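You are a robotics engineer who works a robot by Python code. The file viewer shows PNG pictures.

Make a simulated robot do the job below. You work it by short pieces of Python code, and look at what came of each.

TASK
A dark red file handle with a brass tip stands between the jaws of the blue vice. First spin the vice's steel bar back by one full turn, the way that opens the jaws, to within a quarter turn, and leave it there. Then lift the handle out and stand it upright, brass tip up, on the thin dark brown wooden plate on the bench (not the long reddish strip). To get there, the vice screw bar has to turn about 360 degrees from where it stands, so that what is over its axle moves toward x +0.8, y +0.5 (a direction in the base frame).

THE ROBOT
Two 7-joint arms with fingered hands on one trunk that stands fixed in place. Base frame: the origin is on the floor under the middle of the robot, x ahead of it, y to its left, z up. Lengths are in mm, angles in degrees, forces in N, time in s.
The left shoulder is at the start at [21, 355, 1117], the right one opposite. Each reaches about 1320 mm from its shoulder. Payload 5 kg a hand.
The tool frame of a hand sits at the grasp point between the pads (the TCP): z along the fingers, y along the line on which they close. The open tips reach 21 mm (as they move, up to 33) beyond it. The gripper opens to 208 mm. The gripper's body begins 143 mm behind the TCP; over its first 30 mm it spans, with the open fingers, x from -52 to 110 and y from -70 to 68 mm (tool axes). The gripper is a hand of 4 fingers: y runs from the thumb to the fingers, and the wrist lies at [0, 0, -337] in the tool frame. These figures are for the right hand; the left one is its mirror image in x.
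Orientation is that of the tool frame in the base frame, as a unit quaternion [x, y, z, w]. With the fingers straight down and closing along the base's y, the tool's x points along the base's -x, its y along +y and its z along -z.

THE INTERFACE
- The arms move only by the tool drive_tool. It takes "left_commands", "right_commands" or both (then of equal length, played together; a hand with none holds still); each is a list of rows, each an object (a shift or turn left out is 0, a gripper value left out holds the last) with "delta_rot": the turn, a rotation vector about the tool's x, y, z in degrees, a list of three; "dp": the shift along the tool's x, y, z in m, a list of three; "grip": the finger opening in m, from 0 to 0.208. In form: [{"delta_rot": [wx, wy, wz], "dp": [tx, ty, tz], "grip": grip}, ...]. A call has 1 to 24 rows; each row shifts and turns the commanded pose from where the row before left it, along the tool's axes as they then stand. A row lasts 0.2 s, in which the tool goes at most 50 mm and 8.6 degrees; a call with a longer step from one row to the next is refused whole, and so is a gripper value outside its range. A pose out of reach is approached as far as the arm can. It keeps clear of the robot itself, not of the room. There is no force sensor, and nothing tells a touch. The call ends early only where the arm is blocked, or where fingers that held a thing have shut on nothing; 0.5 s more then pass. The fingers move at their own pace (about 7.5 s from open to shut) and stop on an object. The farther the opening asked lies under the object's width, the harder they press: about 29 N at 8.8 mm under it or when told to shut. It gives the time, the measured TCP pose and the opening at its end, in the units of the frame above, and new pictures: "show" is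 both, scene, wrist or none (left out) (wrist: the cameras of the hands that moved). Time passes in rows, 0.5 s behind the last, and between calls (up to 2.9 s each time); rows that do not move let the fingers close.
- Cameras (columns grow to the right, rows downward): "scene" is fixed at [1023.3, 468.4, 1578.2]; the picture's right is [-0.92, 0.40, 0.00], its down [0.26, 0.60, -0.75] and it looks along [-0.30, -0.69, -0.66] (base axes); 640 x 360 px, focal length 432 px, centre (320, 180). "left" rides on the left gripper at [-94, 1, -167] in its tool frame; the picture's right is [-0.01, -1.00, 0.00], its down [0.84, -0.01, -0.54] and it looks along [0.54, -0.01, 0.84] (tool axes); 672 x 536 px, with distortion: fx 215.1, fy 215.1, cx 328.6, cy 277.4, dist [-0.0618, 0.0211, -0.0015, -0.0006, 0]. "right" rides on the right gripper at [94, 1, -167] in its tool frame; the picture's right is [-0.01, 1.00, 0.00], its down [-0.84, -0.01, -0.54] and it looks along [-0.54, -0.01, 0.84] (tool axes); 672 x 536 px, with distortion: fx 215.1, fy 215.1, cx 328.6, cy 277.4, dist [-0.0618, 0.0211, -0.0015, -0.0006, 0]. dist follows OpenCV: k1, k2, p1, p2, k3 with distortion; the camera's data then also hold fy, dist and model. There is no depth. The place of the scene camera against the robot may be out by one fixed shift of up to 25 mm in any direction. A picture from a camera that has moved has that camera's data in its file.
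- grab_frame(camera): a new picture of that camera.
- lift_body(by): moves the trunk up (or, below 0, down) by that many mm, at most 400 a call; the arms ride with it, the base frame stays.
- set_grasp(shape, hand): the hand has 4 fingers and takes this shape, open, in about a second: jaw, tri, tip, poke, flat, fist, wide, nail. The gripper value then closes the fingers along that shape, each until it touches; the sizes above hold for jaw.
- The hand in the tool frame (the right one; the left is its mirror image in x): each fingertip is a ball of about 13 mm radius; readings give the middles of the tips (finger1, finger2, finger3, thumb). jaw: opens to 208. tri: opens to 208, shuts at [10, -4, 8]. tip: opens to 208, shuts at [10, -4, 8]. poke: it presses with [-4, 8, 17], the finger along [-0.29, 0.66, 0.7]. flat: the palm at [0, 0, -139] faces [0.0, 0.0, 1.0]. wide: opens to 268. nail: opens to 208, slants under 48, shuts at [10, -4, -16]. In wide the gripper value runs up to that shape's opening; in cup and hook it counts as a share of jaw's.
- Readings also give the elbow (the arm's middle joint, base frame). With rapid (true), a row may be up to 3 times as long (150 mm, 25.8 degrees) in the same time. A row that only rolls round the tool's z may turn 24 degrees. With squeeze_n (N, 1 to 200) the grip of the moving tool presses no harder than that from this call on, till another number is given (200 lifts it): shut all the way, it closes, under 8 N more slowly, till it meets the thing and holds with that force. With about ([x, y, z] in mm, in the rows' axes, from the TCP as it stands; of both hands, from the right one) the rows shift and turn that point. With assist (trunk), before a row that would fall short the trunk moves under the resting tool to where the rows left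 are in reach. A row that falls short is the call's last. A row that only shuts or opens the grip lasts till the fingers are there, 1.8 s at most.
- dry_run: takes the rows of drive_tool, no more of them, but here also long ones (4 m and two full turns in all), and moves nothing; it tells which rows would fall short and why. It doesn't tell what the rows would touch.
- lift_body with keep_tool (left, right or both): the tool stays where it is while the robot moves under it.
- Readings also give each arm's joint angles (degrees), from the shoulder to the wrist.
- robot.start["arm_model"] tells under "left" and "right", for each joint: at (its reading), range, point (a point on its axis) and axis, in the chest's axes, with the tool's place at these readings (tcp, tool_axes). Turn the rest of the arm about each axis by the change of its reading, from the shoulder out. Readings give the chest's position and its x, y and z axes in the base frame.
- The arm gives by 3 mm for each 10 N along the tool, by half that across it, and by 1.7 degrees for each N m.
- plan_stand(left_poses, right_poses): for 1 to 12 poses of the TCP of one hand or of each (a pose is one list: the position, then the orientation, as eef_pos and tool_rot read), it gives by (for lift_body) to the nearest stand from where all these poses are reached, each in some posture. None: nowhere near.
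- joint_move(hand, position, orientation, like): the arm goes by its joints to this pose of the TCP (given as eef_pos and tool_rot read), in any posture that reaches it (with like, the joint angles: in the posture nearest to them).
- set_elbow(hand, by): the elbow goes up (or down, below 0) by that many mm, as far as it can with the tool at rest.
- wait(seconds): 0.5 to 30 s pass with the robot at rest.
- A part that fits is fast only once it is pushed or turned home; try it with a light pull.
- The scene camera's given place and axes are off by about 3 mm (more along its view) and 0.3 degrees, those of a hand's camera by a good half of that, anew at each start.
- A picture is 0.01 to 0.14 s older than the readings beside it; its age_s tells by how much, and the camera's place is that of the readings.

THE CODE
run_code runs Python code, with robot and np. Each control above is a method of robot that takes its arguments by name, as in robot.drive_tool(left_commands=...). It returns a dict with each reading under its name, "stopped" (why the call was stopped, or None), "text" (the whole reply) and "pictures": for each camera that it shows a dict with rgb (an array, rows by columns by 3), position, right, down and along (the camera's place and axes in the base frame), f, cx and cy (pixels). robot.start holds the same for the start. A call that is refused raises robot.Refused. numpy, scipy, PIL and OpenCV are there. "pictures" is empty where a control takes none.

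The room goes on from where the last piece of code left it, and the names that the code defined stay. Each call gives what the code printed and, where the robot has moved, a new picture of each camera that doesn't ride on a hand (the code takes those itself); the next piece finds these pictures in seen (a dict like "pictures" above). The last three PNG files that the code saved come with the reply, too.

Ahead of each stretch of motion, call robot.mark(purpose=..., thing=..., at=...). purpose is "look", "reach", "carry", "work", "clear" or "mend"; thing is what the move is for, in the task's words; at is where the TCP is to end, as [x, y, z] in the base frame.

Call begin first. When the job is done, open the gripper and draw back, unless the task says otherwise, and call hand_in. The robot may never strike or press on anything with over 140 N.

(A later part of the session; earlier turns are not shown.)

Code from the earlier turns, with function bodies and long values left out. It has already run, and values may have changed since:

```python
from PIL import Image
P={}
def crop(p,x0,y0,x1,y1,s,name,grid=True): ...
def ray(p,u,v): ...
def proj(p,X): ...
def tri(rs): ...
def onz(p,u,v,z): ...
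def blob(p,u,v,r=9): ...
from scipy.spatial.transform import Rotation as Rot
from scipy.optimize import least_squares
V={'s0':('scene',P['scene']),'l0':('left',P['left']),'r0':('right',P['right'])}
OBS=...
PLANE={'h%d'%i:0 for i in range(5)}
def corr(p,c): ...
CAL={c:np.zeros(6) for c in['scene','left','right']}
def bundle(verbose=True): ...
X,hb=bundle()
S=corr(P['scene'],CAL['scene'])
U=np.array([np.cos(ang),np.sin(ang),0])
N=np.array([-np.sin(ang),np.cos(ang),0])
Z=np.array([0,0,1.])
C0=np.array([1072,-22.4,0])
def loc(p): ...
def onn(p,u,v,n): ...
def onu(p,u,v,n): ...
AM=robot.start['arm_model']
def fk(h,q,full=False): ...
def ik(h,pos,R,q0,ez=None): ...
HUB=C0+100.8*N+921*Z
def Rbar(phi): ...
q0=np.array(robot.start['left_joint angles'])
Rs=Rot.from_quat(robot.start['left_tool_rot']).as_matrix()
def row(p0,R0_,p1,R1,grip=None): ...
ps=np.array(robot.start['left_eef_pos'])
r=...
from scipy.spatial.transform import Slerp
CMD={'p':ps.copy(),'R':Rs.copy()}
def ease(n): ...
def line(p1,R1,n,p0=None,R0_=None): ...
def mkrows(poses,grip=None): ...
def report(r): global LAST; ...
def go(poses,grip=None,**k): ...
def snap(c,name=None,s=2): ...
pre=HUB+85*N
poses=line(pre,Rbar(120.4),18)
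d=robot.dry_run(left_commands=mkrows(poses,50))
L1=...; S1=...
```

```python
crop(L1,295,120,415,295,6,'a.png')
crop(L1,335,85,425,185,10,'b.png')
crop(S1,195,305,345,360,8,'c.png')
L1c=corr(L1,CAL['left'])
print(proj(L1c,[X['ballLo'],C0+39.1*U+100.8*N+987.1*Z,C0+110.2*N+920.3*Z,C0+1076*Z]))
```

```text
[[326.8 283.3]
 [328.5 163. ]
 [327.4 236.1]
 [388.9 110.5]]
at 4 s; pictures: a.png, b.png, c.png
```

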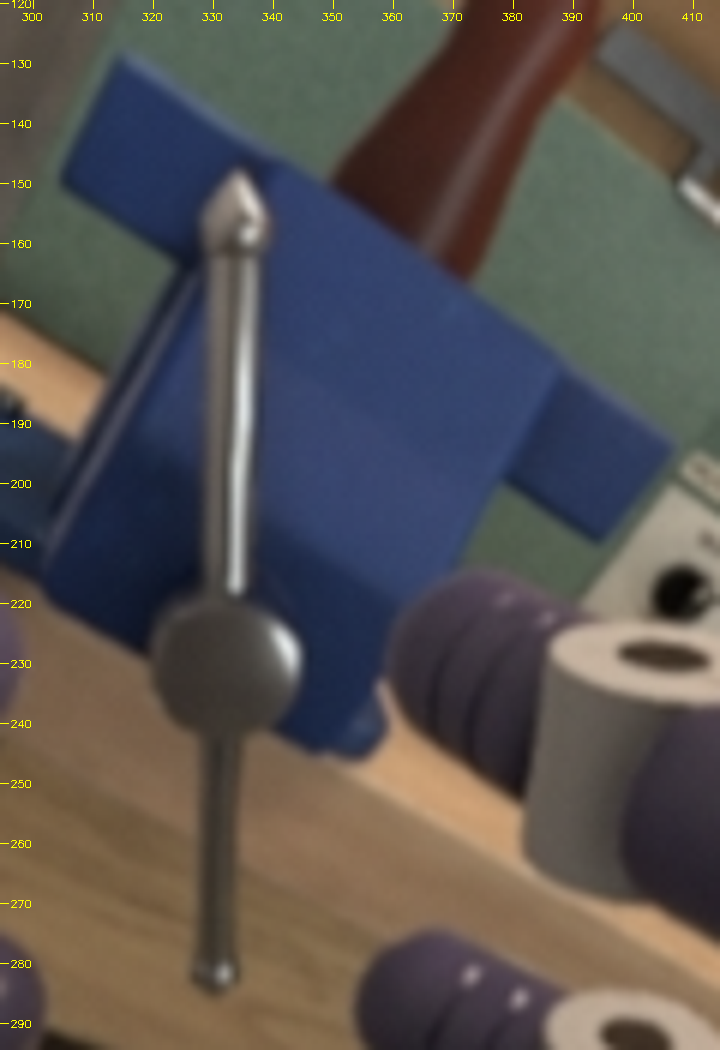

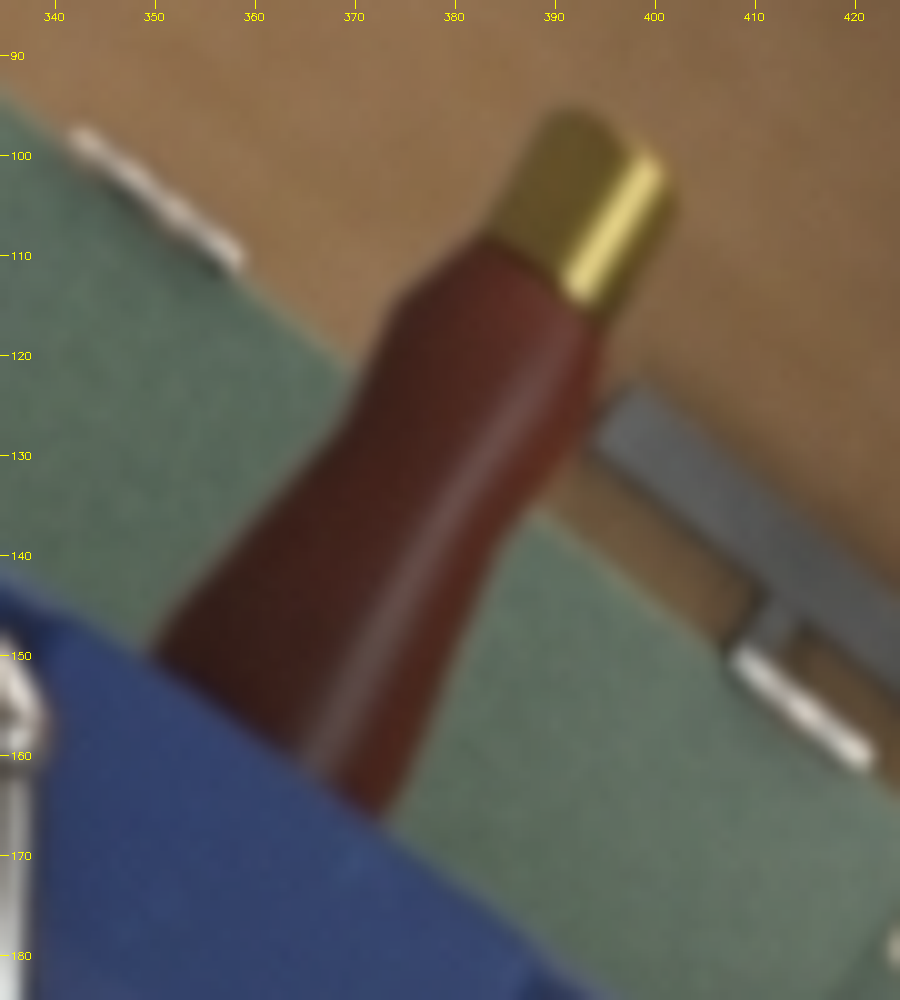

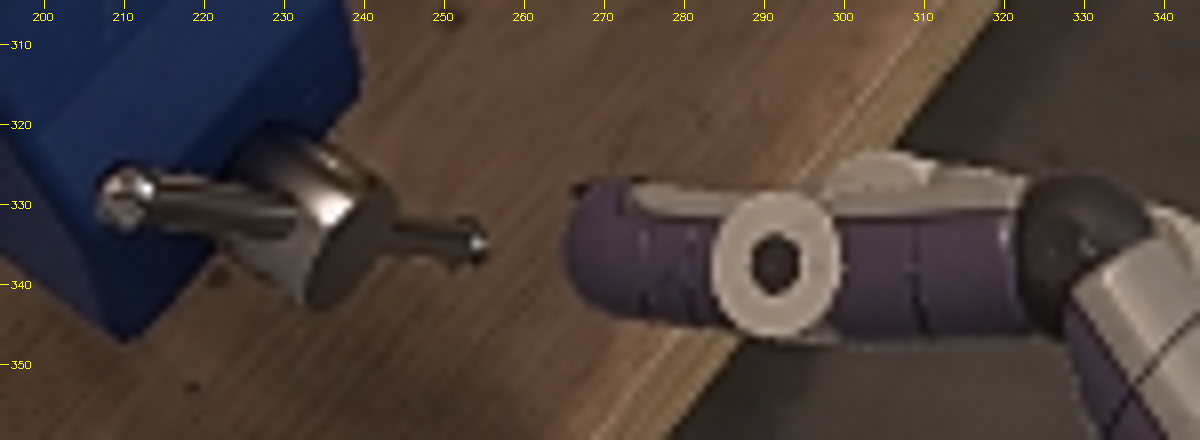

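```python
V['l1']=('left',L1)
OBS+=[('l1','ballLo',(330.4,281.6),.4),('l1','ballHi',(333.8,156.3),.5),('s0','ballHi',(210.2,329.2),.4),
('l1','hubEnd',(332.3,231),.4),('s0','hubEnd',(238.2,335.5),.5),
('l1','brass',(395.4,101.2),.8),('s0','brass',(172.3,244.7),.4),
('l1','mjF+',(304.7,150),.7),('s0','mjF+',(172,332.3),.7),
('l1','mjF-',(394.5,210),.7),('s0','mjF-',(235.8,268.5),.7)]
X,hb=bundle()
for n in X:print(n,loc(X[n]))
S=corr(P['scene'],CAL['scene']);L1c=corr(L1,CAL['left'])
p=np.array(LAST['left_eef_pos']);R=Rot.from_quat(LAST['left_tool_rot']).as_matrix()
tips=p+np.array([[-29,37.5,8],[29,37.5,8],[29,-37.5,8],[-29,-37.5,8]])@R.T
print(proj(S,tips),proj(L1c,tips))
for n in['ballLo','ballHi','hubEnd']:print(n,R.T@(X[n]-p))
print(R.T@(L1['position']-p),[np.round(R.T@L1[k],4).tolist() for k in('right','down','along')])
crop(L1,255,200,405,310,7,'a.png')
```

```text
cost 6.3027088275978596 bench 880.1875143784067 1.8033187521575422
{'scene': [-13.33, -4.71, 3.41, -0.03, 0.14, -0.05], 'left': [0.68, 0.12, 0.39, 0.06, -0.01, 0.0], 'right': [0.97, 0.36, -1.12, -0.05, 0.1, -0.04]}
anvA [1108.4 -154.6  949.6] [1.9 3.3 3.3] [('s0', [0.0, 0.1]), ('r0', [-0.2, 0.2])]
ballHi [1046.9   85.4  994.8] [1.4 1.8 1.3] [('l1', [-0.1, -0.0]), ('s0', [0.1, -0.1])]
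ballLo [982.5  41.5 861. ] [1.3 2.1 1.6] [('s0', [-0.0, -0.2]), ('r0', [0.2, -0.1]), ('l1', [-0.1, 0.0])]
brass [1066.2  -15.1 1085.6] [1.4 2.  1.4] [('l1', [0.1, 0.0]), ('s0', [-0.0, 0.0])]
fjA [1021.9  -83.3 1002.5] [1.7 2.9 2.8] [('s0', [-0.1, -0.2]), ('r0', [0.5, -0.6])]
fjB [1035.1  -99.3 1003.8] [1.7 2.9 2.8] [('s0', [0.0, 0.1]), ('r0', [-0.2, 0.2])]
h0 [ 965.2 -176.1  880.2] [1.4 1.9 1.8] [('s0', [-0.1, -0.1]), ('r0', [0.1, -0.1])]
h1 [ 864.2 -240.8  880.2] [1.3 1.7 1.8] [('s0', [-0.1, 0.1]), ('r0', [0.1, 0.2]), ('l0', [0.2, 0.2])]
h2 [ 762.6 -305.6  880.2] [1.3 1.8 1.8] [('s0', [0.0, -0.1]), ('r0', [0.1, 0.0]), ('l0', [0.1, 0.1])]
h3 [ 661.4 -370.1  880.2] [1.3 1.8 1.8] [('s0', [0.1, -0.1]), ('r0', [0.0, 0.1]), ('l0', [-0.0, -0.0])]
h4 [ 458.7 -499.3  880.2] [1.5 2.1 1.8] [('s0', [0.1, -0.1]), ('r0', [-0.1, -0.1]), ('l0', [-0.1, -0.5])]
hubEnd [1009.1   72.5  929.1] [1.4 2.2 1.4] [('l1', [-0.1, -0.0]), ('s0', [0.1, -0.1])]
mjF+ [1101.2   58.8  980.6] [1.7 2.  1.5] [('l1', [0.1, 0.0]), ('s0', [-0.0, 0.1])]
mjF- [982.7 -18.1 981.1] [1.4 2.5 1.5] [('l1', [0.3, 0.1]), ('s0', [-0.3, 0.2])]
p0 [ 789.9 -311.8  882. ] [1.4 2.  2. ] [('s0', [0.1, 0.3]), ('r0', [-0.1, 0.5]), ('l0', [0.1, 0.3])]
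p1 [ 824.7 -399.8  882.4] [1.7 2.3 2. ] [('s0', [0.1, 0.3]), ('r0', [-0.2, 0.1])]
p2 [1000.7 -329.5  882.7] [1.7 2.4 2. ] [('s0', [-0.1, 0.2]), ('r0', [-0.2, -0.3])]
p3 [ 965.8 -241.5  882.3] [1.6 2.2 2. ] [('s0', [-0.0, 0.0]), ('r0', [-0.0, -0.1])]
anvA [ -40.6 -131.   949.6]
ballHi [ 36.9 104.3 994.8]
ballLo [-41. 102. 861.]
brass [  -0.9    9.3 1085.6]
fjA [ -75.   -24.3 1002.5]
fjB [ -72.5  -44.9 1003.8]
h0 [-172.8  -71.9  880.2]
h1 [-292.7  -72.1  880.2]
h2 [-413.3  -71.9  880.2]
h3 [-533.2  -71.7  880.2]
h4 [-773.6  -71.4  880.2]
hubEnd [ -1.8 113.8 929.1]
mjF+ [ 68.3  52.6 980.6]
mjF- [-72.9  51.8 981.1]
p0 [-393.5  -91.8  882. ]
p1 [-411.7 -184.7  882.4]
p2 [-225.6 -220.3  882.7]
p3 [-207.5 -127.4  882.3]
[[248.5 382.9]
 [264.  381.6]
 [287.1 338.5]
 [273.8 336.4]] [[283.9 231.7]
 [289.4 287.5]
 [364.7 288.4]
 [371.7 233. ]]
ballLo [71.7 -4.6 83.7]
ballHi [-83.1  -5.   80.7]
hubEnd [-6.8 -5.1 71.5]
[ -95.1    1.  -167.1] [[-0.0156, -0.9998, 0.0005], [0.8428, -0.0133, -0.5381], [0.538, -0.008, 0.8428]]
at 4 s; pictures: a.png
```

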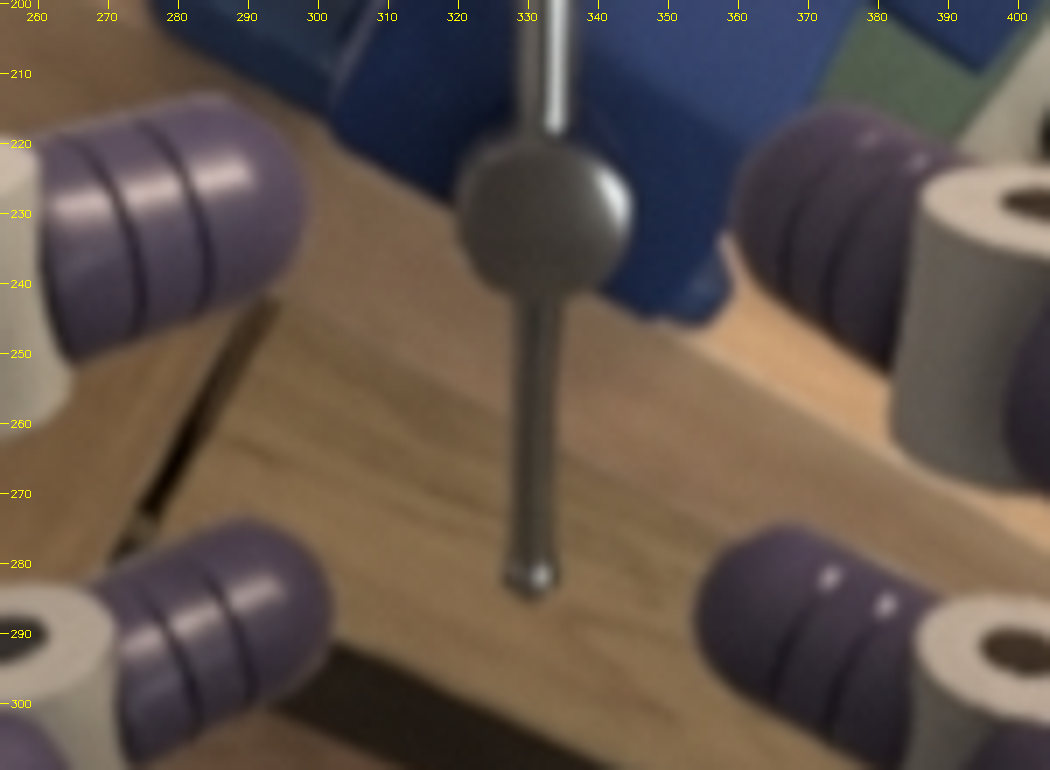

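```python
HUB=CMD['p']+CMD['R']@np.array([-4.9,-4.4,82.3]);print(HUB,loc(HUB))
g=HUB+8*N
poses=line(g,Rbar(120.4),7)
d=robot.dry_run(left_commands=mkrows(poses)+[{'delta_rot':[0,0,-22.5],'dp':[0,0,-.00025]}]*16);print(d['text'])
robot.mark(purpose='reach',thing="the vice's steel bar",at=g.round().tolist())
go(poses+[poses[-1]]*2,[45,40,35,30,26,22,22,0,0])
L2=snap('left','a.png');S2=snap('scene');crop(S2,100,225,330,360,5,'b.png')
```

```text
[1015.1   64.1  927.5] [ -1.3 103.5 927.5]
every row is in reach
left fingertips at the last pose, as now bent (base frame): [[1053.0, 92.0, 934.0], [1028.0, 76.0, 883.0], [974.0, 41.0, 921.0], [998.0, 56.0, 972.0]]
t 7.2 stopped None pos [1011.    70.4  927.1] loc [ -1.4 111.  927.1] err(tool) [0.3 0.1 0.5] [-0.3  0.2  0.1]
 w 7.1 [[-29.5, 13.3, 8.2], [29.3, 15.3, 7.5], [29.2, -14.4, 8.0], [-28.9, -13.4, 6.8]] q [56.9, 29.3, -52.9, 73.7, -51.0, 26.3, -130.0] elbow [417.8, 578.3, 883.4] chest [1.2, 0.0, 1117.2]
at 7 s; pictures: scene, a.png, b.png
```

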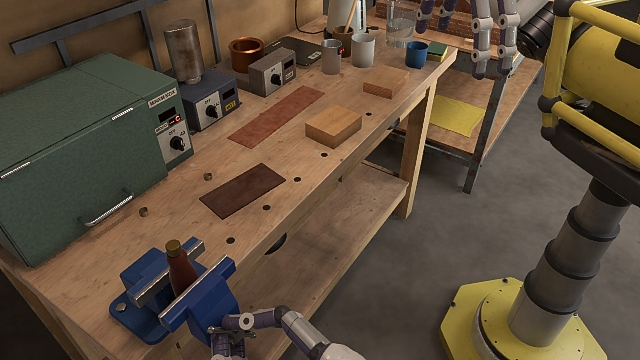

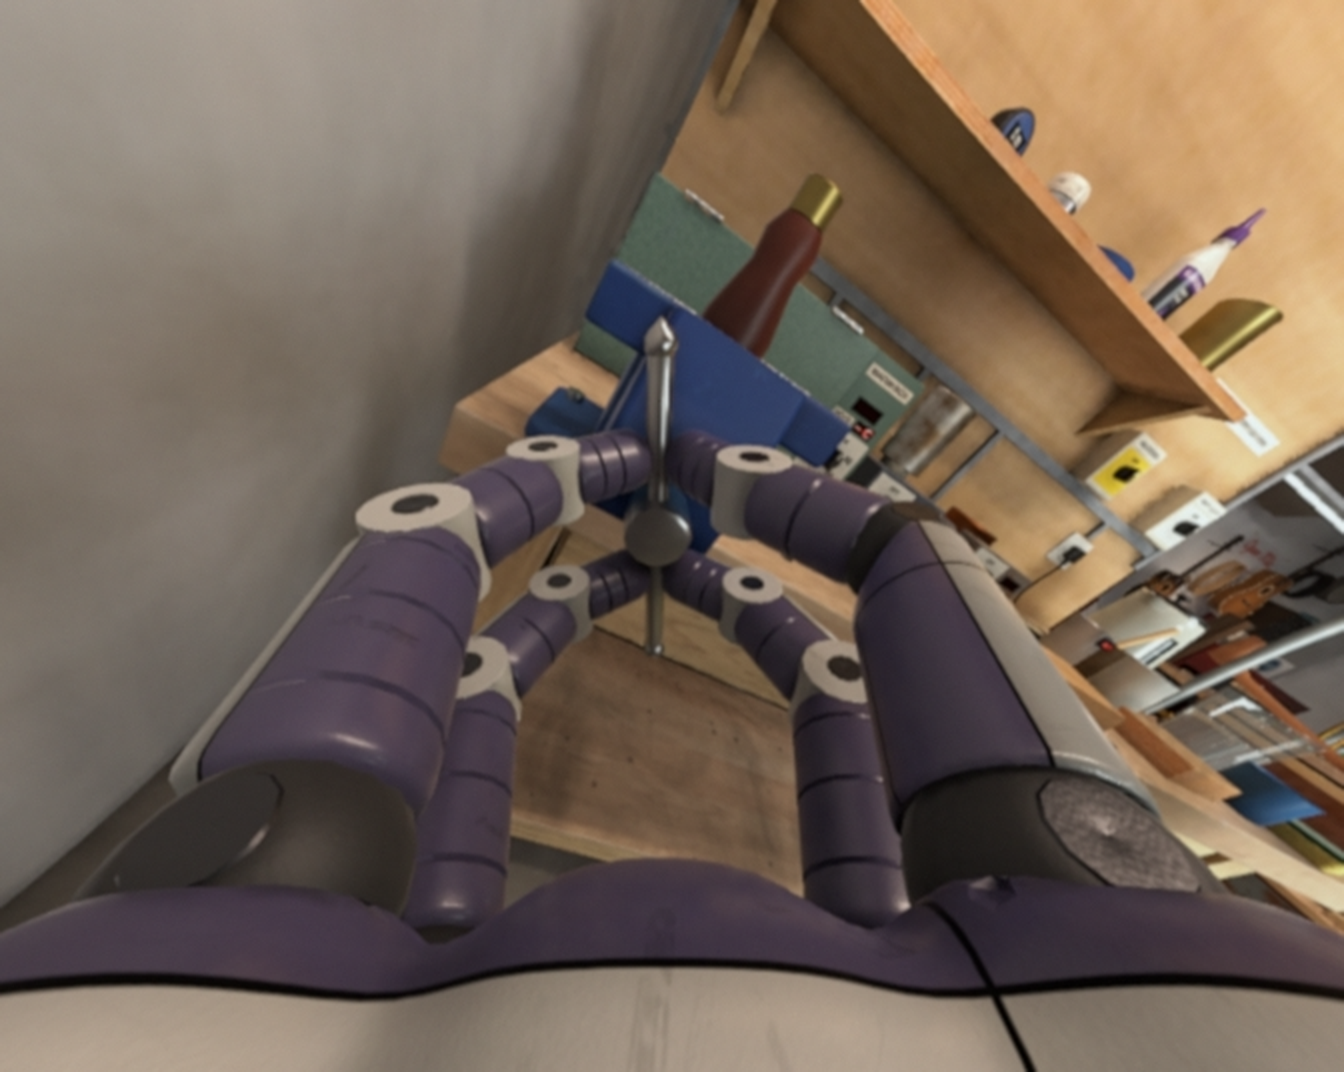

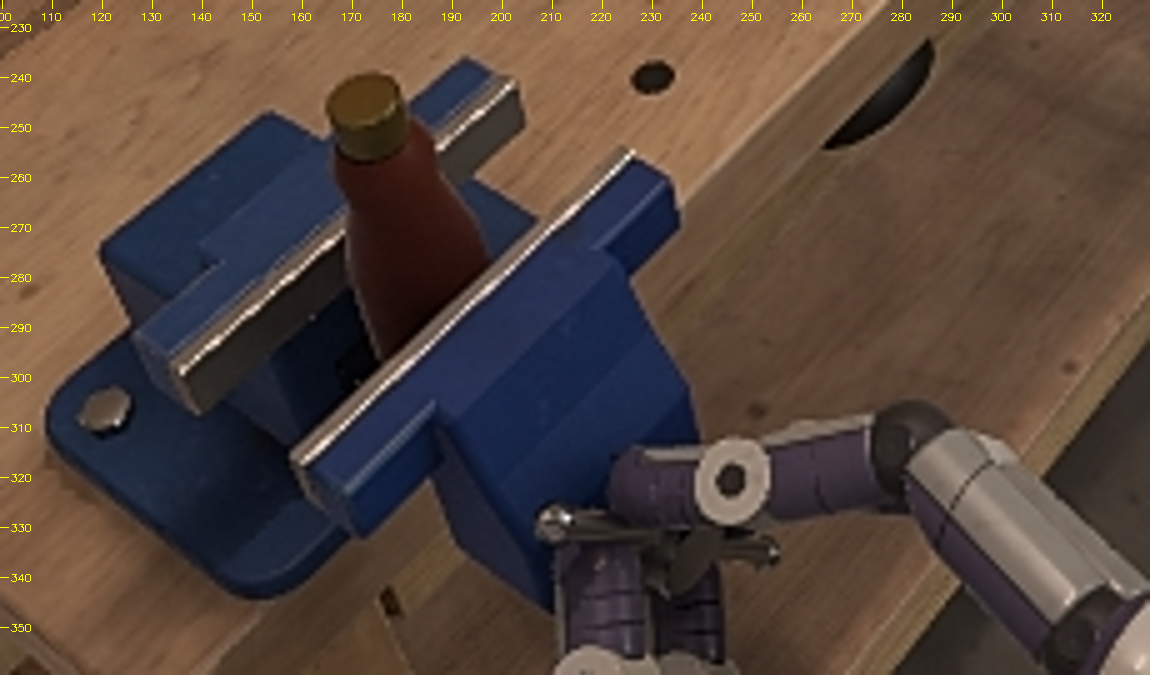

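```python
L2c=corr(L2,CAL['left'])
for nm,uv,n in [('hub',(328.7,270.3),113.8),('hi',(330,169),103.5),('lo',(327,324.5),103.5)]:print(nm,CMD['R'].T@(onn(L2c,*uv,n)-CMD['p']))
g0=CMD['p'].copy()
robot.mark(purpose='work',thing="the vice's steel bar",at=(g0+4*N).round().tolist())
a=np.cumsum([4,8,12,15,15,15,15,15,15,15,15,15,13,8]);print(a[-1])
go([(g0+N*4*t/360,Rbar(120.4+t)) for t in a])
L3=snap('left','a.png');S3=snap('scene');crop(S3,100,225,330,360,5,'b.png')
```

```text
hub [ 3.6 -1.8 -2.3]
hi [-75.9  -1.4   8. ]
lo [80.  -1.1  8. ]
180
t 10.4 stopped None pos [1008.5   71.9  925. ] loc [ -2.7 113.7 925. ] err(tool) [-2.8 -0.1 -0.2] [ 0.2 -0.  -0.4]
 w 7.2 [[-29.5, 13.3, 8.2], [29.3, 15.3, 7.5], [29.1, -13.9, 6.4], [-29.6, -14.1, 6.6]] q [75.5, 35.4, -87.5, 74.1, 16.0, 20.1, 3.5] elbow [446.0, 617.4, 1007.1] chest [1.5, 0.0, 1117.0]
at 10 s; pictures: scene, a.png, b.png
```

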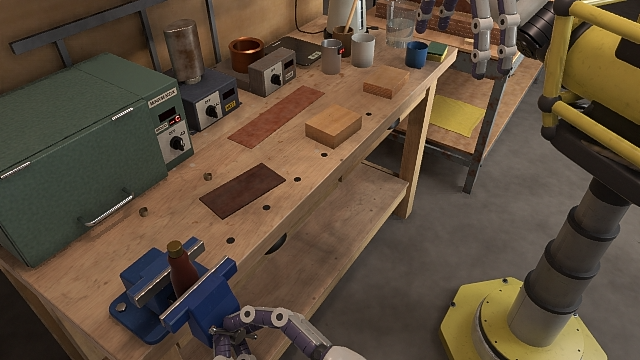

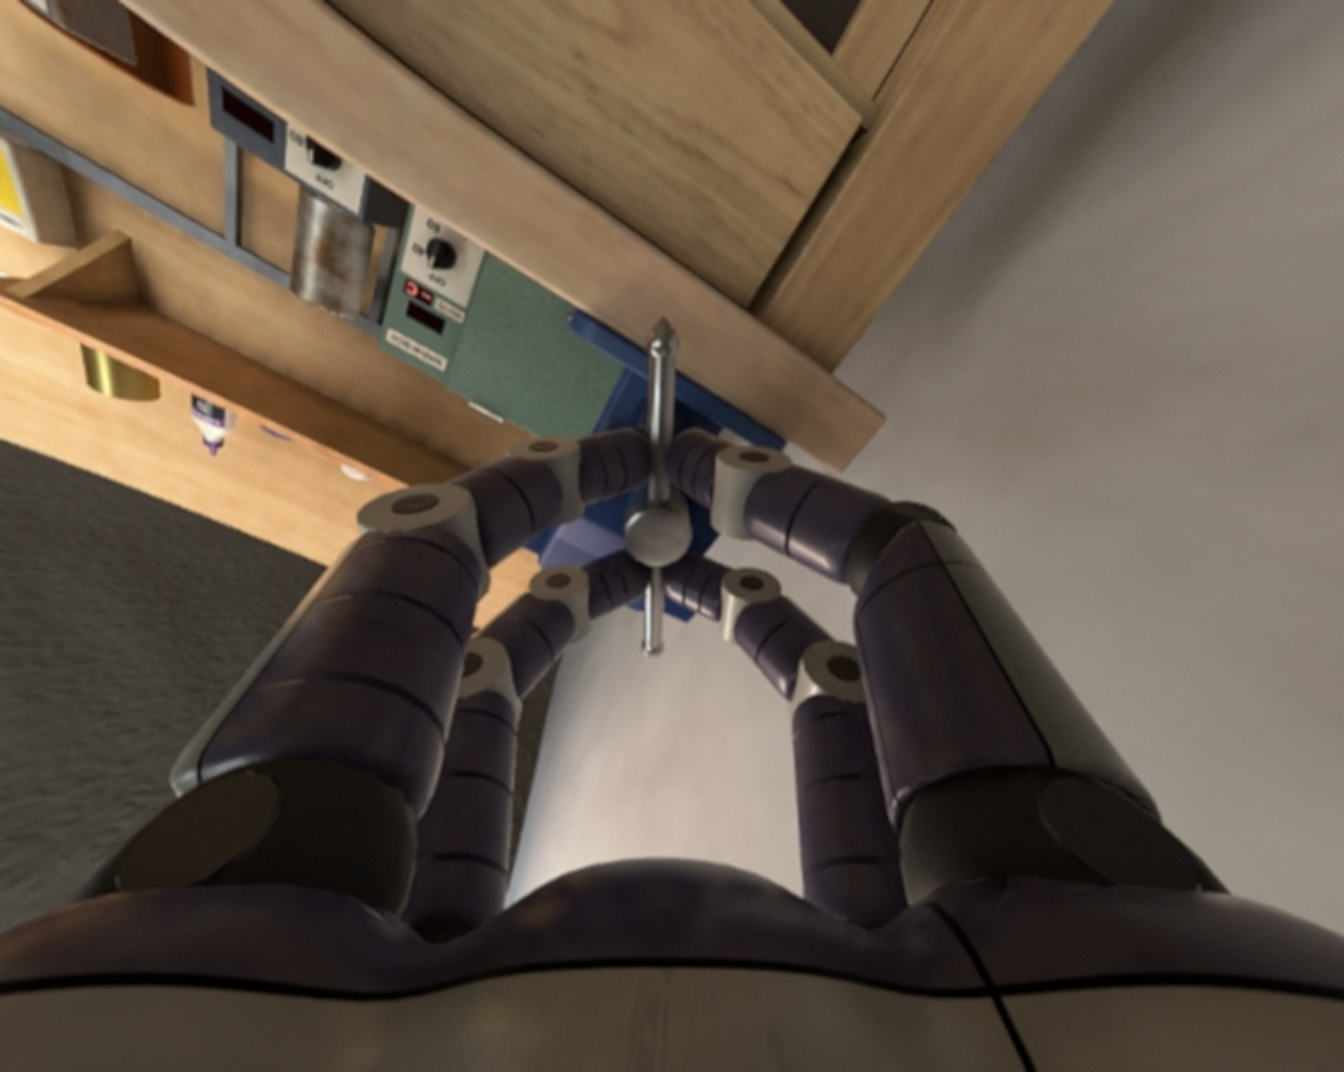

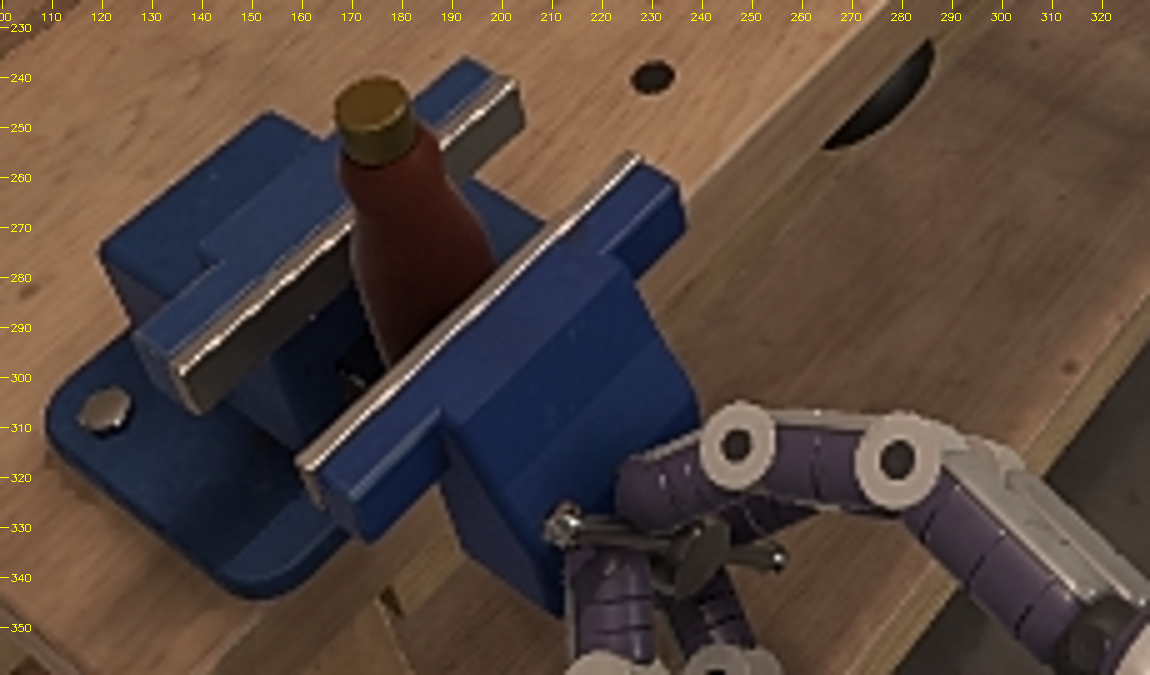

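```python
a=180+np.cumsum([8,13,15,15,15,15,15,15,15,14,12,10,8,6,4]);print(a[-1])
ax0=g0+Rbar(120.4)@np.array([1.3,0,0])
poses=[(ax0+N*5.5*t/360-Rbar(120.4+t)@np.array([1.3,0,0]),Rbar(120.4+t)) for t in a]
d=robot.dry_run(left_commands=mkrows(poses));print(d['text'])
if 'every row is in reach' in d['text']:
    robot.mark(purpose='work',thing="the vice's steel bar",at=poses[-1][0].round().tolist())
    go(poses)
    L4=snap('left','a.png');S4=snap('scene');crop(S4,100,225,330,360,5,'b.png');crop(L4,335,75,435,190,9,'c.png')
```

```text
360
every row is in reach
left fingertips at the last pose, as now bent (base frame): [[1034.0, 83.0, 946.0], [1010.0, 67.0, 895.0], [989.0, 54.0, 910.0], [1013.0, 71.0, 961.0]]
t 13.6 stopped None pos [1007.5   74.3  928.2] loc [ -2.2 116.2 928.2] err(tool) [-0.2 -1.2  0.8] [-0.2  0.1 -0.1]
 w 7.0 [[-29.5, 13.3, 8.2], [29.3, 15.3, 7.5], [28.5, -13.8, 7.8], [-29.1, -15.4, 7.2]] q [94.9, 31.5, -121.6, 74.3, 65.6, 32.1, 153.2] elbow [474.1, 596.9, 1130.5] chest [1.8, -0.3, 1115.2]
at 14 s; pictures: scene, a.png, b.png, c.png
```

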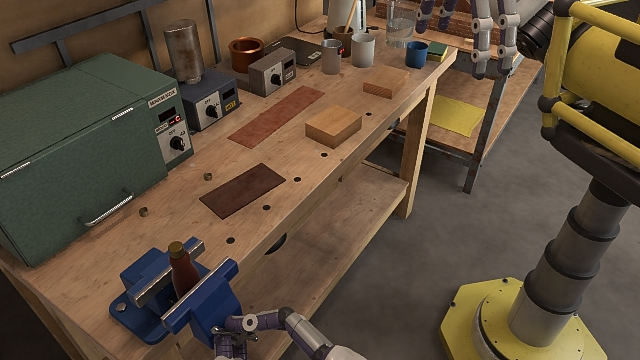

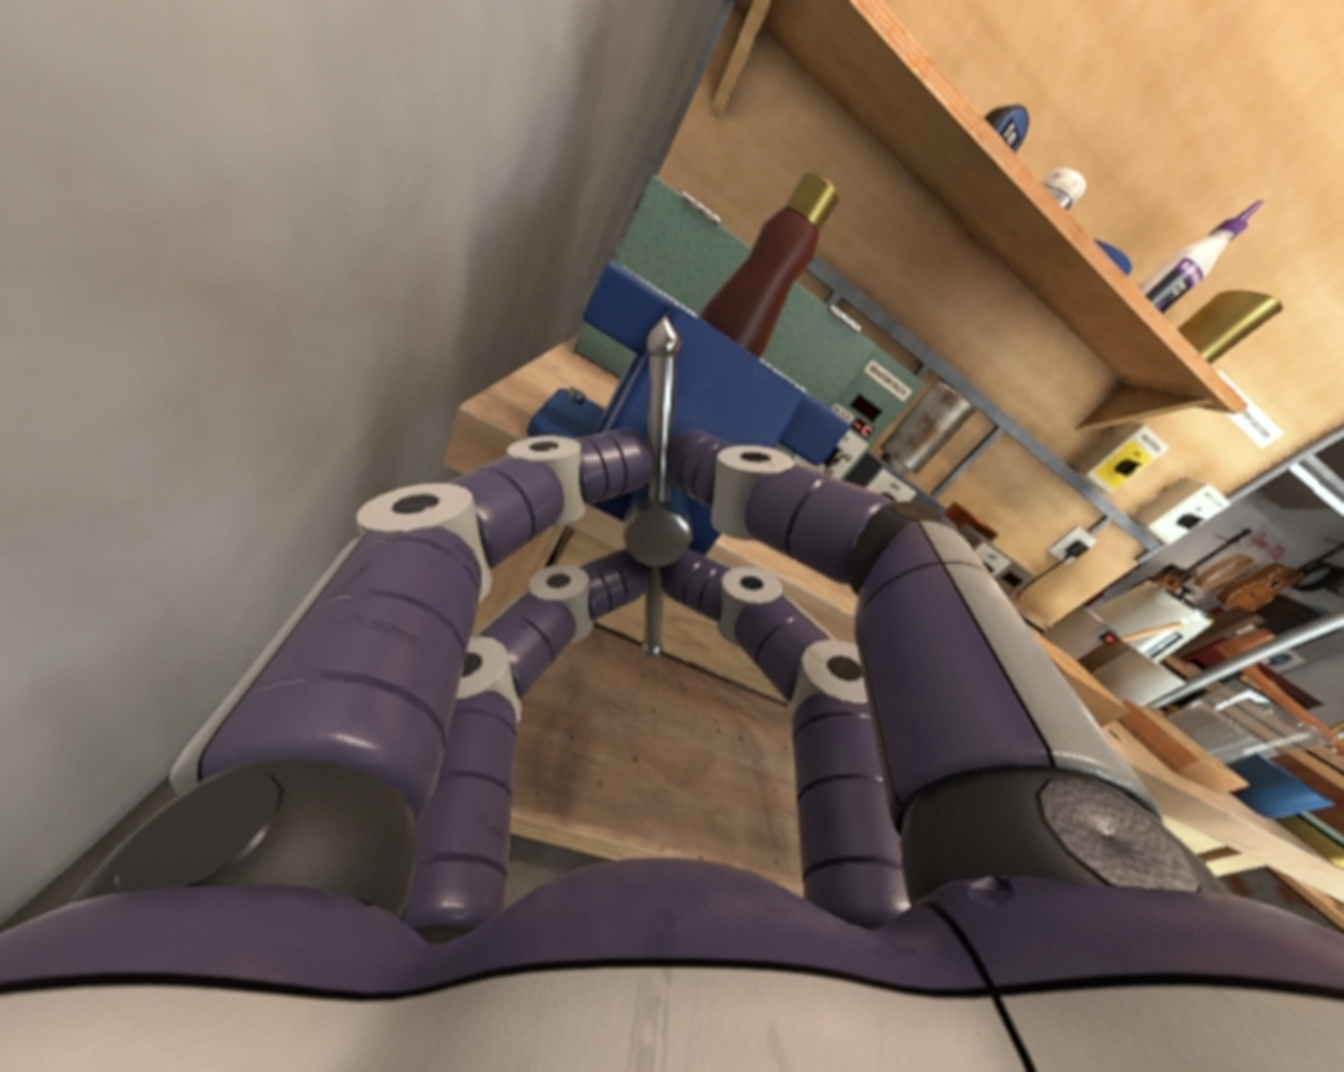

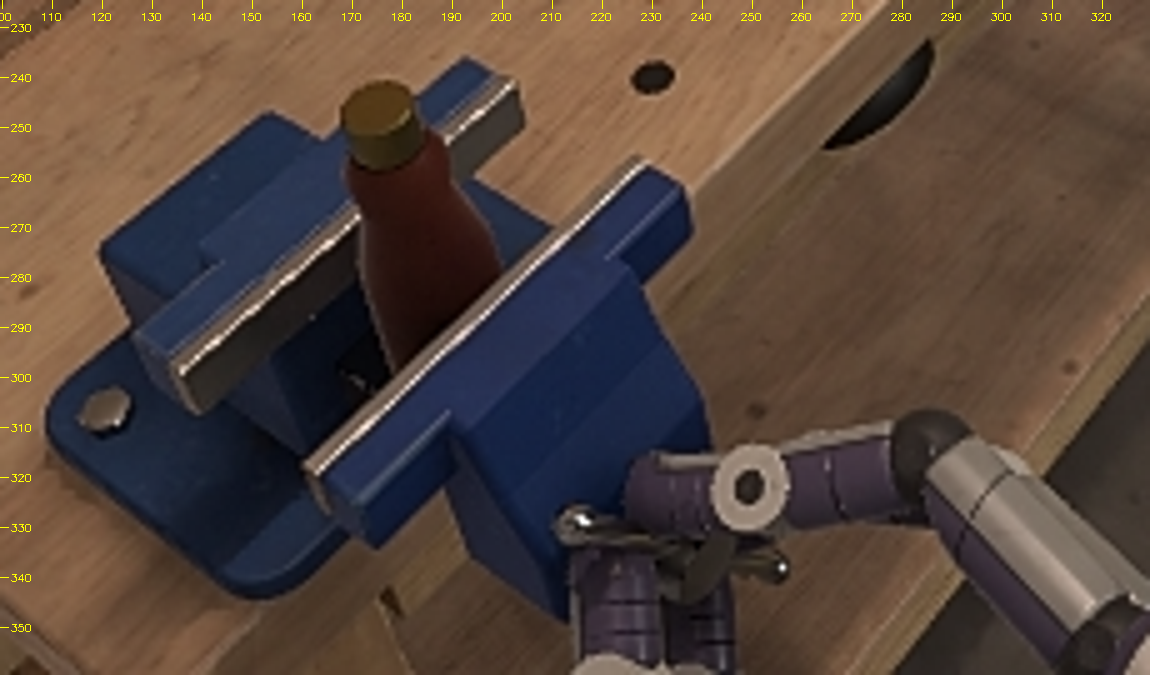

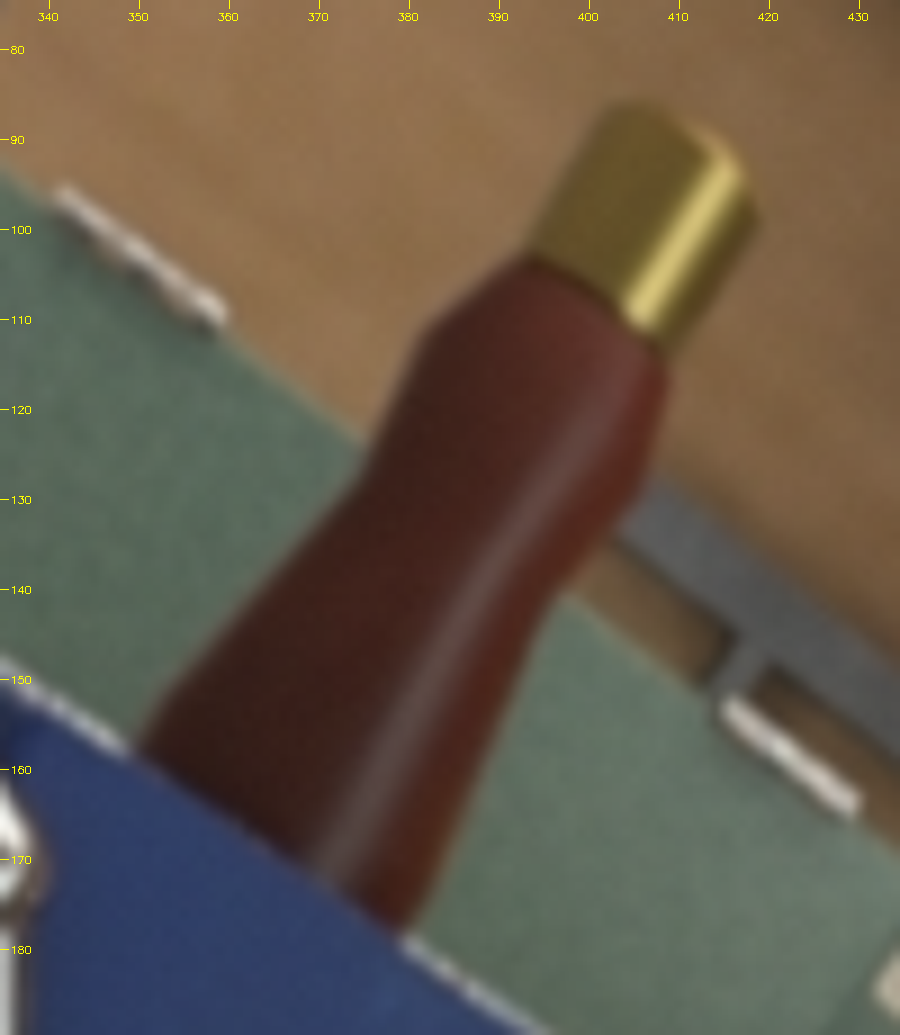

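```python
V['l4']=('left',L4);V['l2']=('left',L2)
OBS+=[('l4','brass2',(409.9,93.2),.8),('s0','brass2',(175.2,246.5),.4),
('l2','ballLo',(327,324.5),.8),('l2','ballHi',(330,169),1),('l2','hubEnd',(328.7,270.3),.8)]
X,hb=bundle(False);print(hb,CAL)
for n in ['brass','brass2','hubEnd','ballLo','ballHi','fjA','p0','p1','p2','p3']:print(n,X[n],loc(X[n]))
S=corr(P['scene'],CAL['scene']);L4c=corr(L4,CAL['left']);R0=corr(P['right'],CAL['right'])
A=X['brass2']
def prof(cam,uvs,A):
    for uv in uvs:
        o,d=ray(cam,*uv);t=-((o-A)[:2]@d[:2])/(d[:2]@d[:2]);q=o+t*d;print(uv,'r',np.linalg.norm((q-A)[:2]).round(1),'z',q[2].round(1))
prof(L4c,[(401,87.5),(392.5,102.5),(381.5,111),(374,129),(352.5,152),(349.5,158)],A)
prof(L4c,[(419,99),(409,114.5),(406.5,127.5),(396,142),(382.5,173),(379.5,178)],A)
crop(P['right'],392,370,428,420,20,'a.png')
PL=np.mean([X['p%d'%i] for i in range(4)],0);print('plate',PL,loc(PL))
qn=np.array(LAST['left_joint angles'])
def Rg(yaw,pitch):
    y_,p_=np.radians([yaw,pitch]);z=np.array([np.cos(y_)*np.cos(p_),np.sin(y_)*np.cos(p_),-np.sin(p_)]);y=np.array([-np.sin(y_),np.cos(y_),0])
    return np.stack([np.cross(y,z),y,z],1)
for yaw,pitch in [(-57.4,0),(-57.4,20),(-45,20),(-45,30),(-35,30),(-35,40)]:
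    a_=ik('left',np.r_[A[:2],1050],Rg(yaw,pitch),qn);b_=ik('left',np.r_[A[:2],1150],Rg(yaw,pitch),a_[0]);c_=ik('left',np.r_[PL[:2],985],Rg(yaw,pitch),b_[0])
    print(yaw,pitch,a_,b_,c_,sep='\n  ')
```

```text
880.8276953070134 {'scene': array([-11. ,  -2.4,   3.4,   0.1,   0.1,  -0.1]), 'left': array([ 0.9, -1. ,  1.6, -0.1,  0. , -0. ]), 'right': array([ 1.5,  0.2, -1.5, -0. ,  0.2, -0.1])}
brass [1064.9  -13.2 1084.4] [  -1.    11.6 1084.4]
brass2 [1061.8   -8.2 1084. ] [  -0.9   17.4 1084. ]
hubEnd [1007.1   76.   930.1] [ -1.6 117.9 930.1]
ballLo [981.2  44.6 863.1] [-40.3 105.4 863.1]
ballHi [1045.1   87.6  994.6] [ 36.6 107.2 994.6]
fjA [1020.6  -80.4 1002.7] [ -74.5  -21.2 1002.7]
p0 [ 789.2 -309.5  882.7] [-393.   -89.5  882.7]
p1 [ 824.1 -397.3  883. ] [-410.9 -182.3  883. ]
p2 [ 999.7 -326.6  883.3] [-224.8 -217.4  883.3]
p3 [ 964.8 -238.8  883. ] [-206.9 -124.5  883. ]
(401, 87.5) r 10.8 z 1082.8
(392.5, 102.5) r 10.3 z 1069.6
(381.5, 111) r 15.2 z 1058.6
(374, 129) r 12.3 z 1042.5
(352.5, 152) r 19.2 z 1013.4
(349.5, 158) r 18.7 z 1006.9
(419, 99) r 9.5 z 1084.6
(409, 114.5) r 9.6 z 1070.2
(406.5, 127.5) r 14.7 z 1060.4
(396, 142) r 14.0 z 1044.9
(382.5, 173) r 20.5 z 1013.9
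(379.5, 178) r 20.8 z 1008.1
plate [ 894.4 -318.1  883. ] [-308.9 -153.4  883. ]
-57.4
  0
  (array([ 100.3,   23. , -118.2,   65.8,   59.2,   26.4,  136.9]), np.float64(0.00010575674675117996), array([ 500.2,  523.1, 1181.3]))
  (array([ 108.8,   22.2, -121.8,   66.2,   58. ,   25.6,  145.5]), np.float64(0.00012138118694694887), array([ 487.5,  518. , 1249.4]))
  (array([ 110.3,   -4.7, -136.7,   79.2,  133.8,   39. ,   84.5]), np.float64(0.0011050941273475928), array([ 507. ,  287.4, 1262.6]))
-57.4
  20
  (array([ 117.9,   11.7, -144.5,   62.9,   49.8,   28.7,  168.9]), np.float64(0.00038076186752323133), array([ 482.7,  436.7, 1321. ]))
  (array([ 124. ,    9.8, -147. ,   59.9,   44.8,   32.6,  180.5]), np.float64(0.00017328144874761837), array([ 460.4,  421.3, 1369.4]))
  (array([ 106.8,    3. , -115.8,   77.7,   27.1,   -9. ,  178.9]), np.float64(0.0006315401309461083), array([ 516.7,  347.7, 1244.3]))
-45
  20
  (array([ 118.3,   16. , -135. ,   73.8,   62.2,    6.5,  154.5]), np.float64(0.0002430226263136208), array([ 473.6,  469.9, 1325.1]))
  (array([ 129.2,    9.4, -147. ,   71.2,   59.5,   14.7,  171.7]), np.float64(0.0004556799428885673), array([ 435.9,  417.9, 1408.2]))
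  (array([ 109.2,   -0.3, -116.7,   82.1,   24.6,  -26.3,  189.9]), np.float64(0.000640204816866277), array([ 509.9,  318.4, 1264. ]))
-45
  30
  (array([ 124.8,    7.4, -147. ,   68.2,   27.1,   15.2,  202.2]), np.float64(0.001341661175051706), array([ 458.9,  399.8, 1376.6]))
  (array([ 129.7,    6.4, -147. ,   63.8,   16. ,   22. ,  217.1]), np.float64(0.0002779064241123703), array([ 435.2,  391.1, 1413.8]))
  (array([ 128.8,  -15.8, -141.9,   77.1,   24. ,   -6.8,  224. ]), np.float64(0.00021820776187429143), array([ 419.8,  194. , 1393.1]))
-35
  30
  (array([ 115.3,   16.9, -120.6,   73.5,   89.7,  -20. ,  124.6]), np.float64(0.0009587535563842495), array([ 480.9,  472.5, 1307.1]))
  (array([ 117.3,   17.4, -113.1,   69.4,   99.2,  -28.6,  113.1]), np.float64(0.000284644959101407), array([ 471.4,  474.3, 1327.4]))
  (array([ 105.7,   -3.1, -105.5,   77.6,   50.6,  -42.5,  164.1]), np.float64(0.0007509787156286432), array([ 513.9,  291.3, 1239.9]))
-35
  40
  (array([ 110.6,   15. , -108.9,   64.6,  100.1,  -38.2,  107.4]), np.float64(0.0009531773435705494), array([ 496.9,  452.5, 1277.3]))
  (array([ 114.2,   13.2, -104.5,   58.5,  105.2,  -45.7,  101.7]), np.float64(0.00014787590099780393), array([ 487.3,  436.3, 1310.5]))
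  (array([ 111.6,   -7.4, -109.9,   69.5,   76.7,  -41.5,  148. ]), np.float64(0.0006477739009710461), array([ 493.9,  254.5, 1284.6]))
at 14 s; pictures: a.png
```

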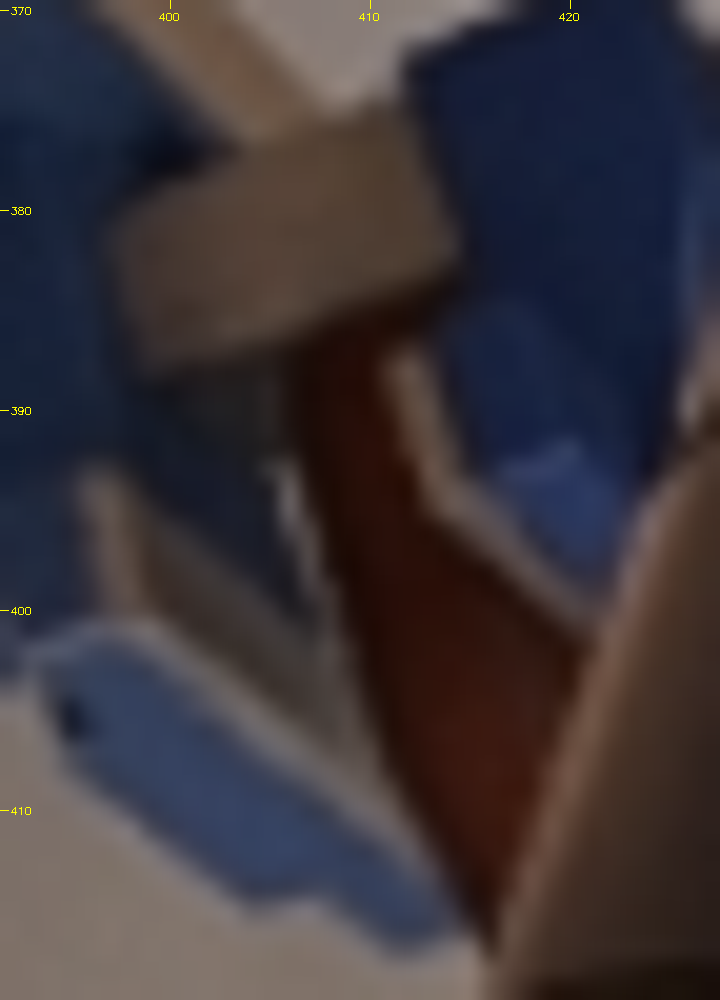

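```python
TIPPX=[((-29,37.5,8),(283.3,229)),((29,37.5,8),(290,286)),((29,-37.5,8),(366,286.8)),((-29,-37.5,8),(375,230))]
KNOWN=[('s0',tips[3],(274.3,335.6),.7)]
# nominal mount of the left camera in the tool frame
pp=np.array(robot.start['left_eef_pos']);MT=dict(P['left']);MT['position']=Rs.T@(P['left']['position']-pp)
for k in('right','down','along'):MT[k]=Rs.T@P['left'][k]
print({k:np.round(MT[k],4).tolist() for k in('position','right','down','along')})
def bundle2():
    names=sorted({o[1] for o in OBS});vs=[v for v in V if V[v][0]!='scene'];nv=len(vs)
    X0=[tri([ray(V[o[0]][1],*o[2]) for o in OBS if o[1]==n])[0] for n in names]
    k=19+6*nv;x0=np.concatenate([np.zeros(18),[878],np.zeros(6*nv),np.ravel(X0)])
    def un(x):
        cal={'scene':x[:6],'left':x[6:12],'right':x[12:18]};pv=dict(zip(vs,x[19:k].reshape(-1,6)))
        return cal,{v:corr(p,cal[c]+pv.get(v,0)) for v,(c,p) in V.items()},dict(zip(names,x[k:].reshape(-1,3)))
    def f(x):
        cal,cams,X=un(x)
        r=[(proj(cams[v],X[n])[0]-uv)/s for v,n,uv,s in OBS]
        r+=[(proj(cams[v],p)[0]-uv)/s for v,p,uv,s in KNOWN]
        m=corr(MT,cal['left']);r+=[(proj(m,np.array(p,float))[0]-uv)/.8 for p,uv in TIPPX]
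        r+=[x[:3]/14,x[3:6]/.25,x[6:9]/1.5,x[9:12]/.15,x[12:15]/1.5,x[15:18]/.15,(x[19:k].reshape(-1,6)/[.7,.7,.7,.15,.15,.15]).ravel()]
        r+=[[(X[n][2]-x[18]-d)/(0.2 if d==0 else 1) for n,d in PLANE.items()]]
        c=loc((X['ballLo']+X['ballHi'])/2);r+=[[(c[0]+2.05)/.6,(c[2]-926.05)/.6,(X['ballLo']-X['ballHi'])@N/.5]]
        return np.concatenate(r)
    s=least_squares(f,x0);cal,cams,X=un(s.x);CAL.update(cal);print('cost',s.cost,'bench',s.x[18],{k:np.round(v,2).tolist() for k,v in CAL.items()})
    return X,s.x[18],cams
X,hb,cams=bundle2();S=cams['s0']
for n in ['brass','brass2','hubEnd','ballLo','ballHi','fjA','p0','p2']:print(n,X[n],loc(X[n]))
A=X['brass2'];prof(cams['l4'],[(374,129),(396,142)],A)
print('slide top far edge',[loc(onu(cams['r0'],403,387,w)) for w in(14,18,22)],'near',[loc(onu(cams['r0'],403,378,-w)) for w in(14,18,22)])
```

```text
{'position': [-92.2269, 1.4636, -167.295], 'right': [-0.0142, -0.9999, 0.0014], 'down': [0.8421, -0.0126, -0.5392], 'along': [0.5392, -0.0065, 0.8422]}
cost 15.164543939045494 bench 879.2000447590826 {'scene': [-14.81, -4.62, 3.67, -0.08, 0.22, -0.12], 'left': [0.21, -0.92, 2.55, 0.03, 0.02, 0.02], 'right': [0.76, 0.14, -0.71, -0.01, 0.07, -0.03]}
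brass [1066.8  -16.6 1083.1] [  -1.3    7.7 1083.1]
brass2 [1063.4  -10.3 1084.1] [  -0.7   14.8 1084.1]
hubEnd [1009.    72.3  927.2] [ -2.  113.7 927.2]
ballLo [982.4  42.3 860.1] [-40.6 102.8 860.1]
ballHi [1047.5   84.2  992.8] [ 36.8 103.  992.8]
fjA [1022.3  -82.8 1001.7] [ -74.5  -24.1 1001.7]
p0 [ 790.  -311.4  881. ] [-393.3  -91.6  881. ]
p2 [1000.8 -329.   881.7] [-225.1 -219.9  881.7]
(374, 129) r 11.9 z 1042.4
(396, 142) r 14.6 z 1044.8
slide top far edge [array([ 14. , -25.8, 919.3]), array([ 18. , -27.1, 917.1]), array([ 22. , -28.5, 914.8])] near [array([-14. ,  -6.5, 903.7]), array([-18. ,  -5.2, 906.2]), array([-22. ,  -3.9, 908.6])]
at 14 s; pictures: none, as the robot has not moved
```

```python
MT['position']=np.array([-94,1,-167.])
NECK=C0-1.6*U+14*N+1042*Z
RG=Rg(-57.4,10);PIN=np.array([29,0,8.])
tg=NECK-RG@PIN;pre=tg-RG[:,2]*45
p0=CMD['p'].copy();Rb=CMD['R'].copy()
def bez(c,t):
    c=[np.array(x) for x in c]
    while len(c)>1:c=[a*(1-t)+b*t for a,b in zip(c,c[1:])]
    return c[0]
def curve(c,n):
    T=np.linspace(0,1,400);Pn=np.array([bez(c,t) for t in T]);L=np.r_[0,np.cumsum(np.linalg.norm(np.diff(Pn,axis=0),axis=1))]
    return [(bez(c,np.interp(s*L[-1],L,T)),s) for s in ease(n)],L[-1]
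cv,Ln=curve([p0,p0+75*N,pre+95*N+8*Z,pre],16);print(Ln)
sl=Slerp([0,1],Rot.from_matrix([Rb,RG]))
sm=lambda t:(lambda t:t*t*(3-2*t))(np.clip(t,0,1))
poses=[(p,sl(sm((s-.08)/.88)).as_matrix()) for p,s in cv]
b0,b1=X['ballLo']+5.5*N,X['ballHi']+5.5*N
def dseg(p,a,b):
    t=np.clip((p-a)@(b-a)/((b-a)@(b-a)),0,1);return np.linalg.norm(p-a-t*(b-a))
for p,R in poses:
    pts=[p+R@np.array([sx*29,sy*(38+k),8-k]) for sx in(-1,1) for sy in(-1,1) for k in(0,10,20,30)]
    print(loc(p),'bar clr',round(min(dseg(q,b0,b1) for q in pts)-13-6.5,1),'low tip',loc(min(pts[::4],key=lambda q:q[2])))
d=robot.dry_run(left_commands=mkrows(poses+[(tg,RG),(tg+80*Z,RG),(np.r_[PL[:2],1100]-RG@PIN,RG),(np.r_[PL[:2],985]-RG@PIN,RG)]));print(d['text'])
```

```text
229.53505883929662
[ -1.3 119.4 927.5] bar clr 18.5 low tip [ 16.8 111.4 883.3]
[ -1.3 126.5 928.4] bar clr 19.3 low tip [ 16.8 118.5 884.2]
[ -1.3 137.6 932.7] bar clr 21.7 low tip [ 16.8 129.6 888.5]
[ -1.3 149.3 944.4] bar clr 24.3 low tip [ 17.4 141.5 900.4]
[ -1.4 156.  962.2] bar clr 24.1 low tip [ 19.  148.7 918.8]
[ -1.4 157.2 981.3] bar clr 21.4 low tip [ 21.2 150.5 938.9]
[  -1.4  154.5 1000.2] bar clr 21.0 low tip [ 23.9 148.6 959.3]
[  -1.5  148.7 1018.4] bar clr 15.6 low tip [ 26.8 143.5 979.4]
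[  -1.5  140.1 1035.4] bar clr 9.2 low tip [ 29.6 135.7 998.5]
[  -1.5  128.9 1050.9] bar clr 9.5 low tip [  32.1  125.  1016.2]
[  -1.6  114.9 1063.9] bar clr 19.2 low tip [  34.1  111.6 1031.3]
[  -1.6   98.5 1073.7] bar clr 32.1 low tip [  35.5   95.5 1042.6]
[  -1.6   82.6 1078.7] bar clr 41.7 low tip [  36.2   79.7 1048.5]
[  -1.6   70.7 1080. ] bar clr 47.7 low tip [  36.4   67.9 1050.1]
[  -1.6   63.5 1079.9] bar clr 50.2 low tip [ -39.6   60.7 1050. ]
[  -1.6   61.2 1079.8] bar clr 51.1 low tip [ -39.6   58.3 1049.8]
every row is in reach
left fingertips at the last pose, as now bent (base frame): [[911.0, -320.0, 1042.0], [906.0, -311.0, 985.0], [882.0, -326.0, 985.0], [886.0, -335.0, 1042.0]]
at 14 s; pictures: scene
```

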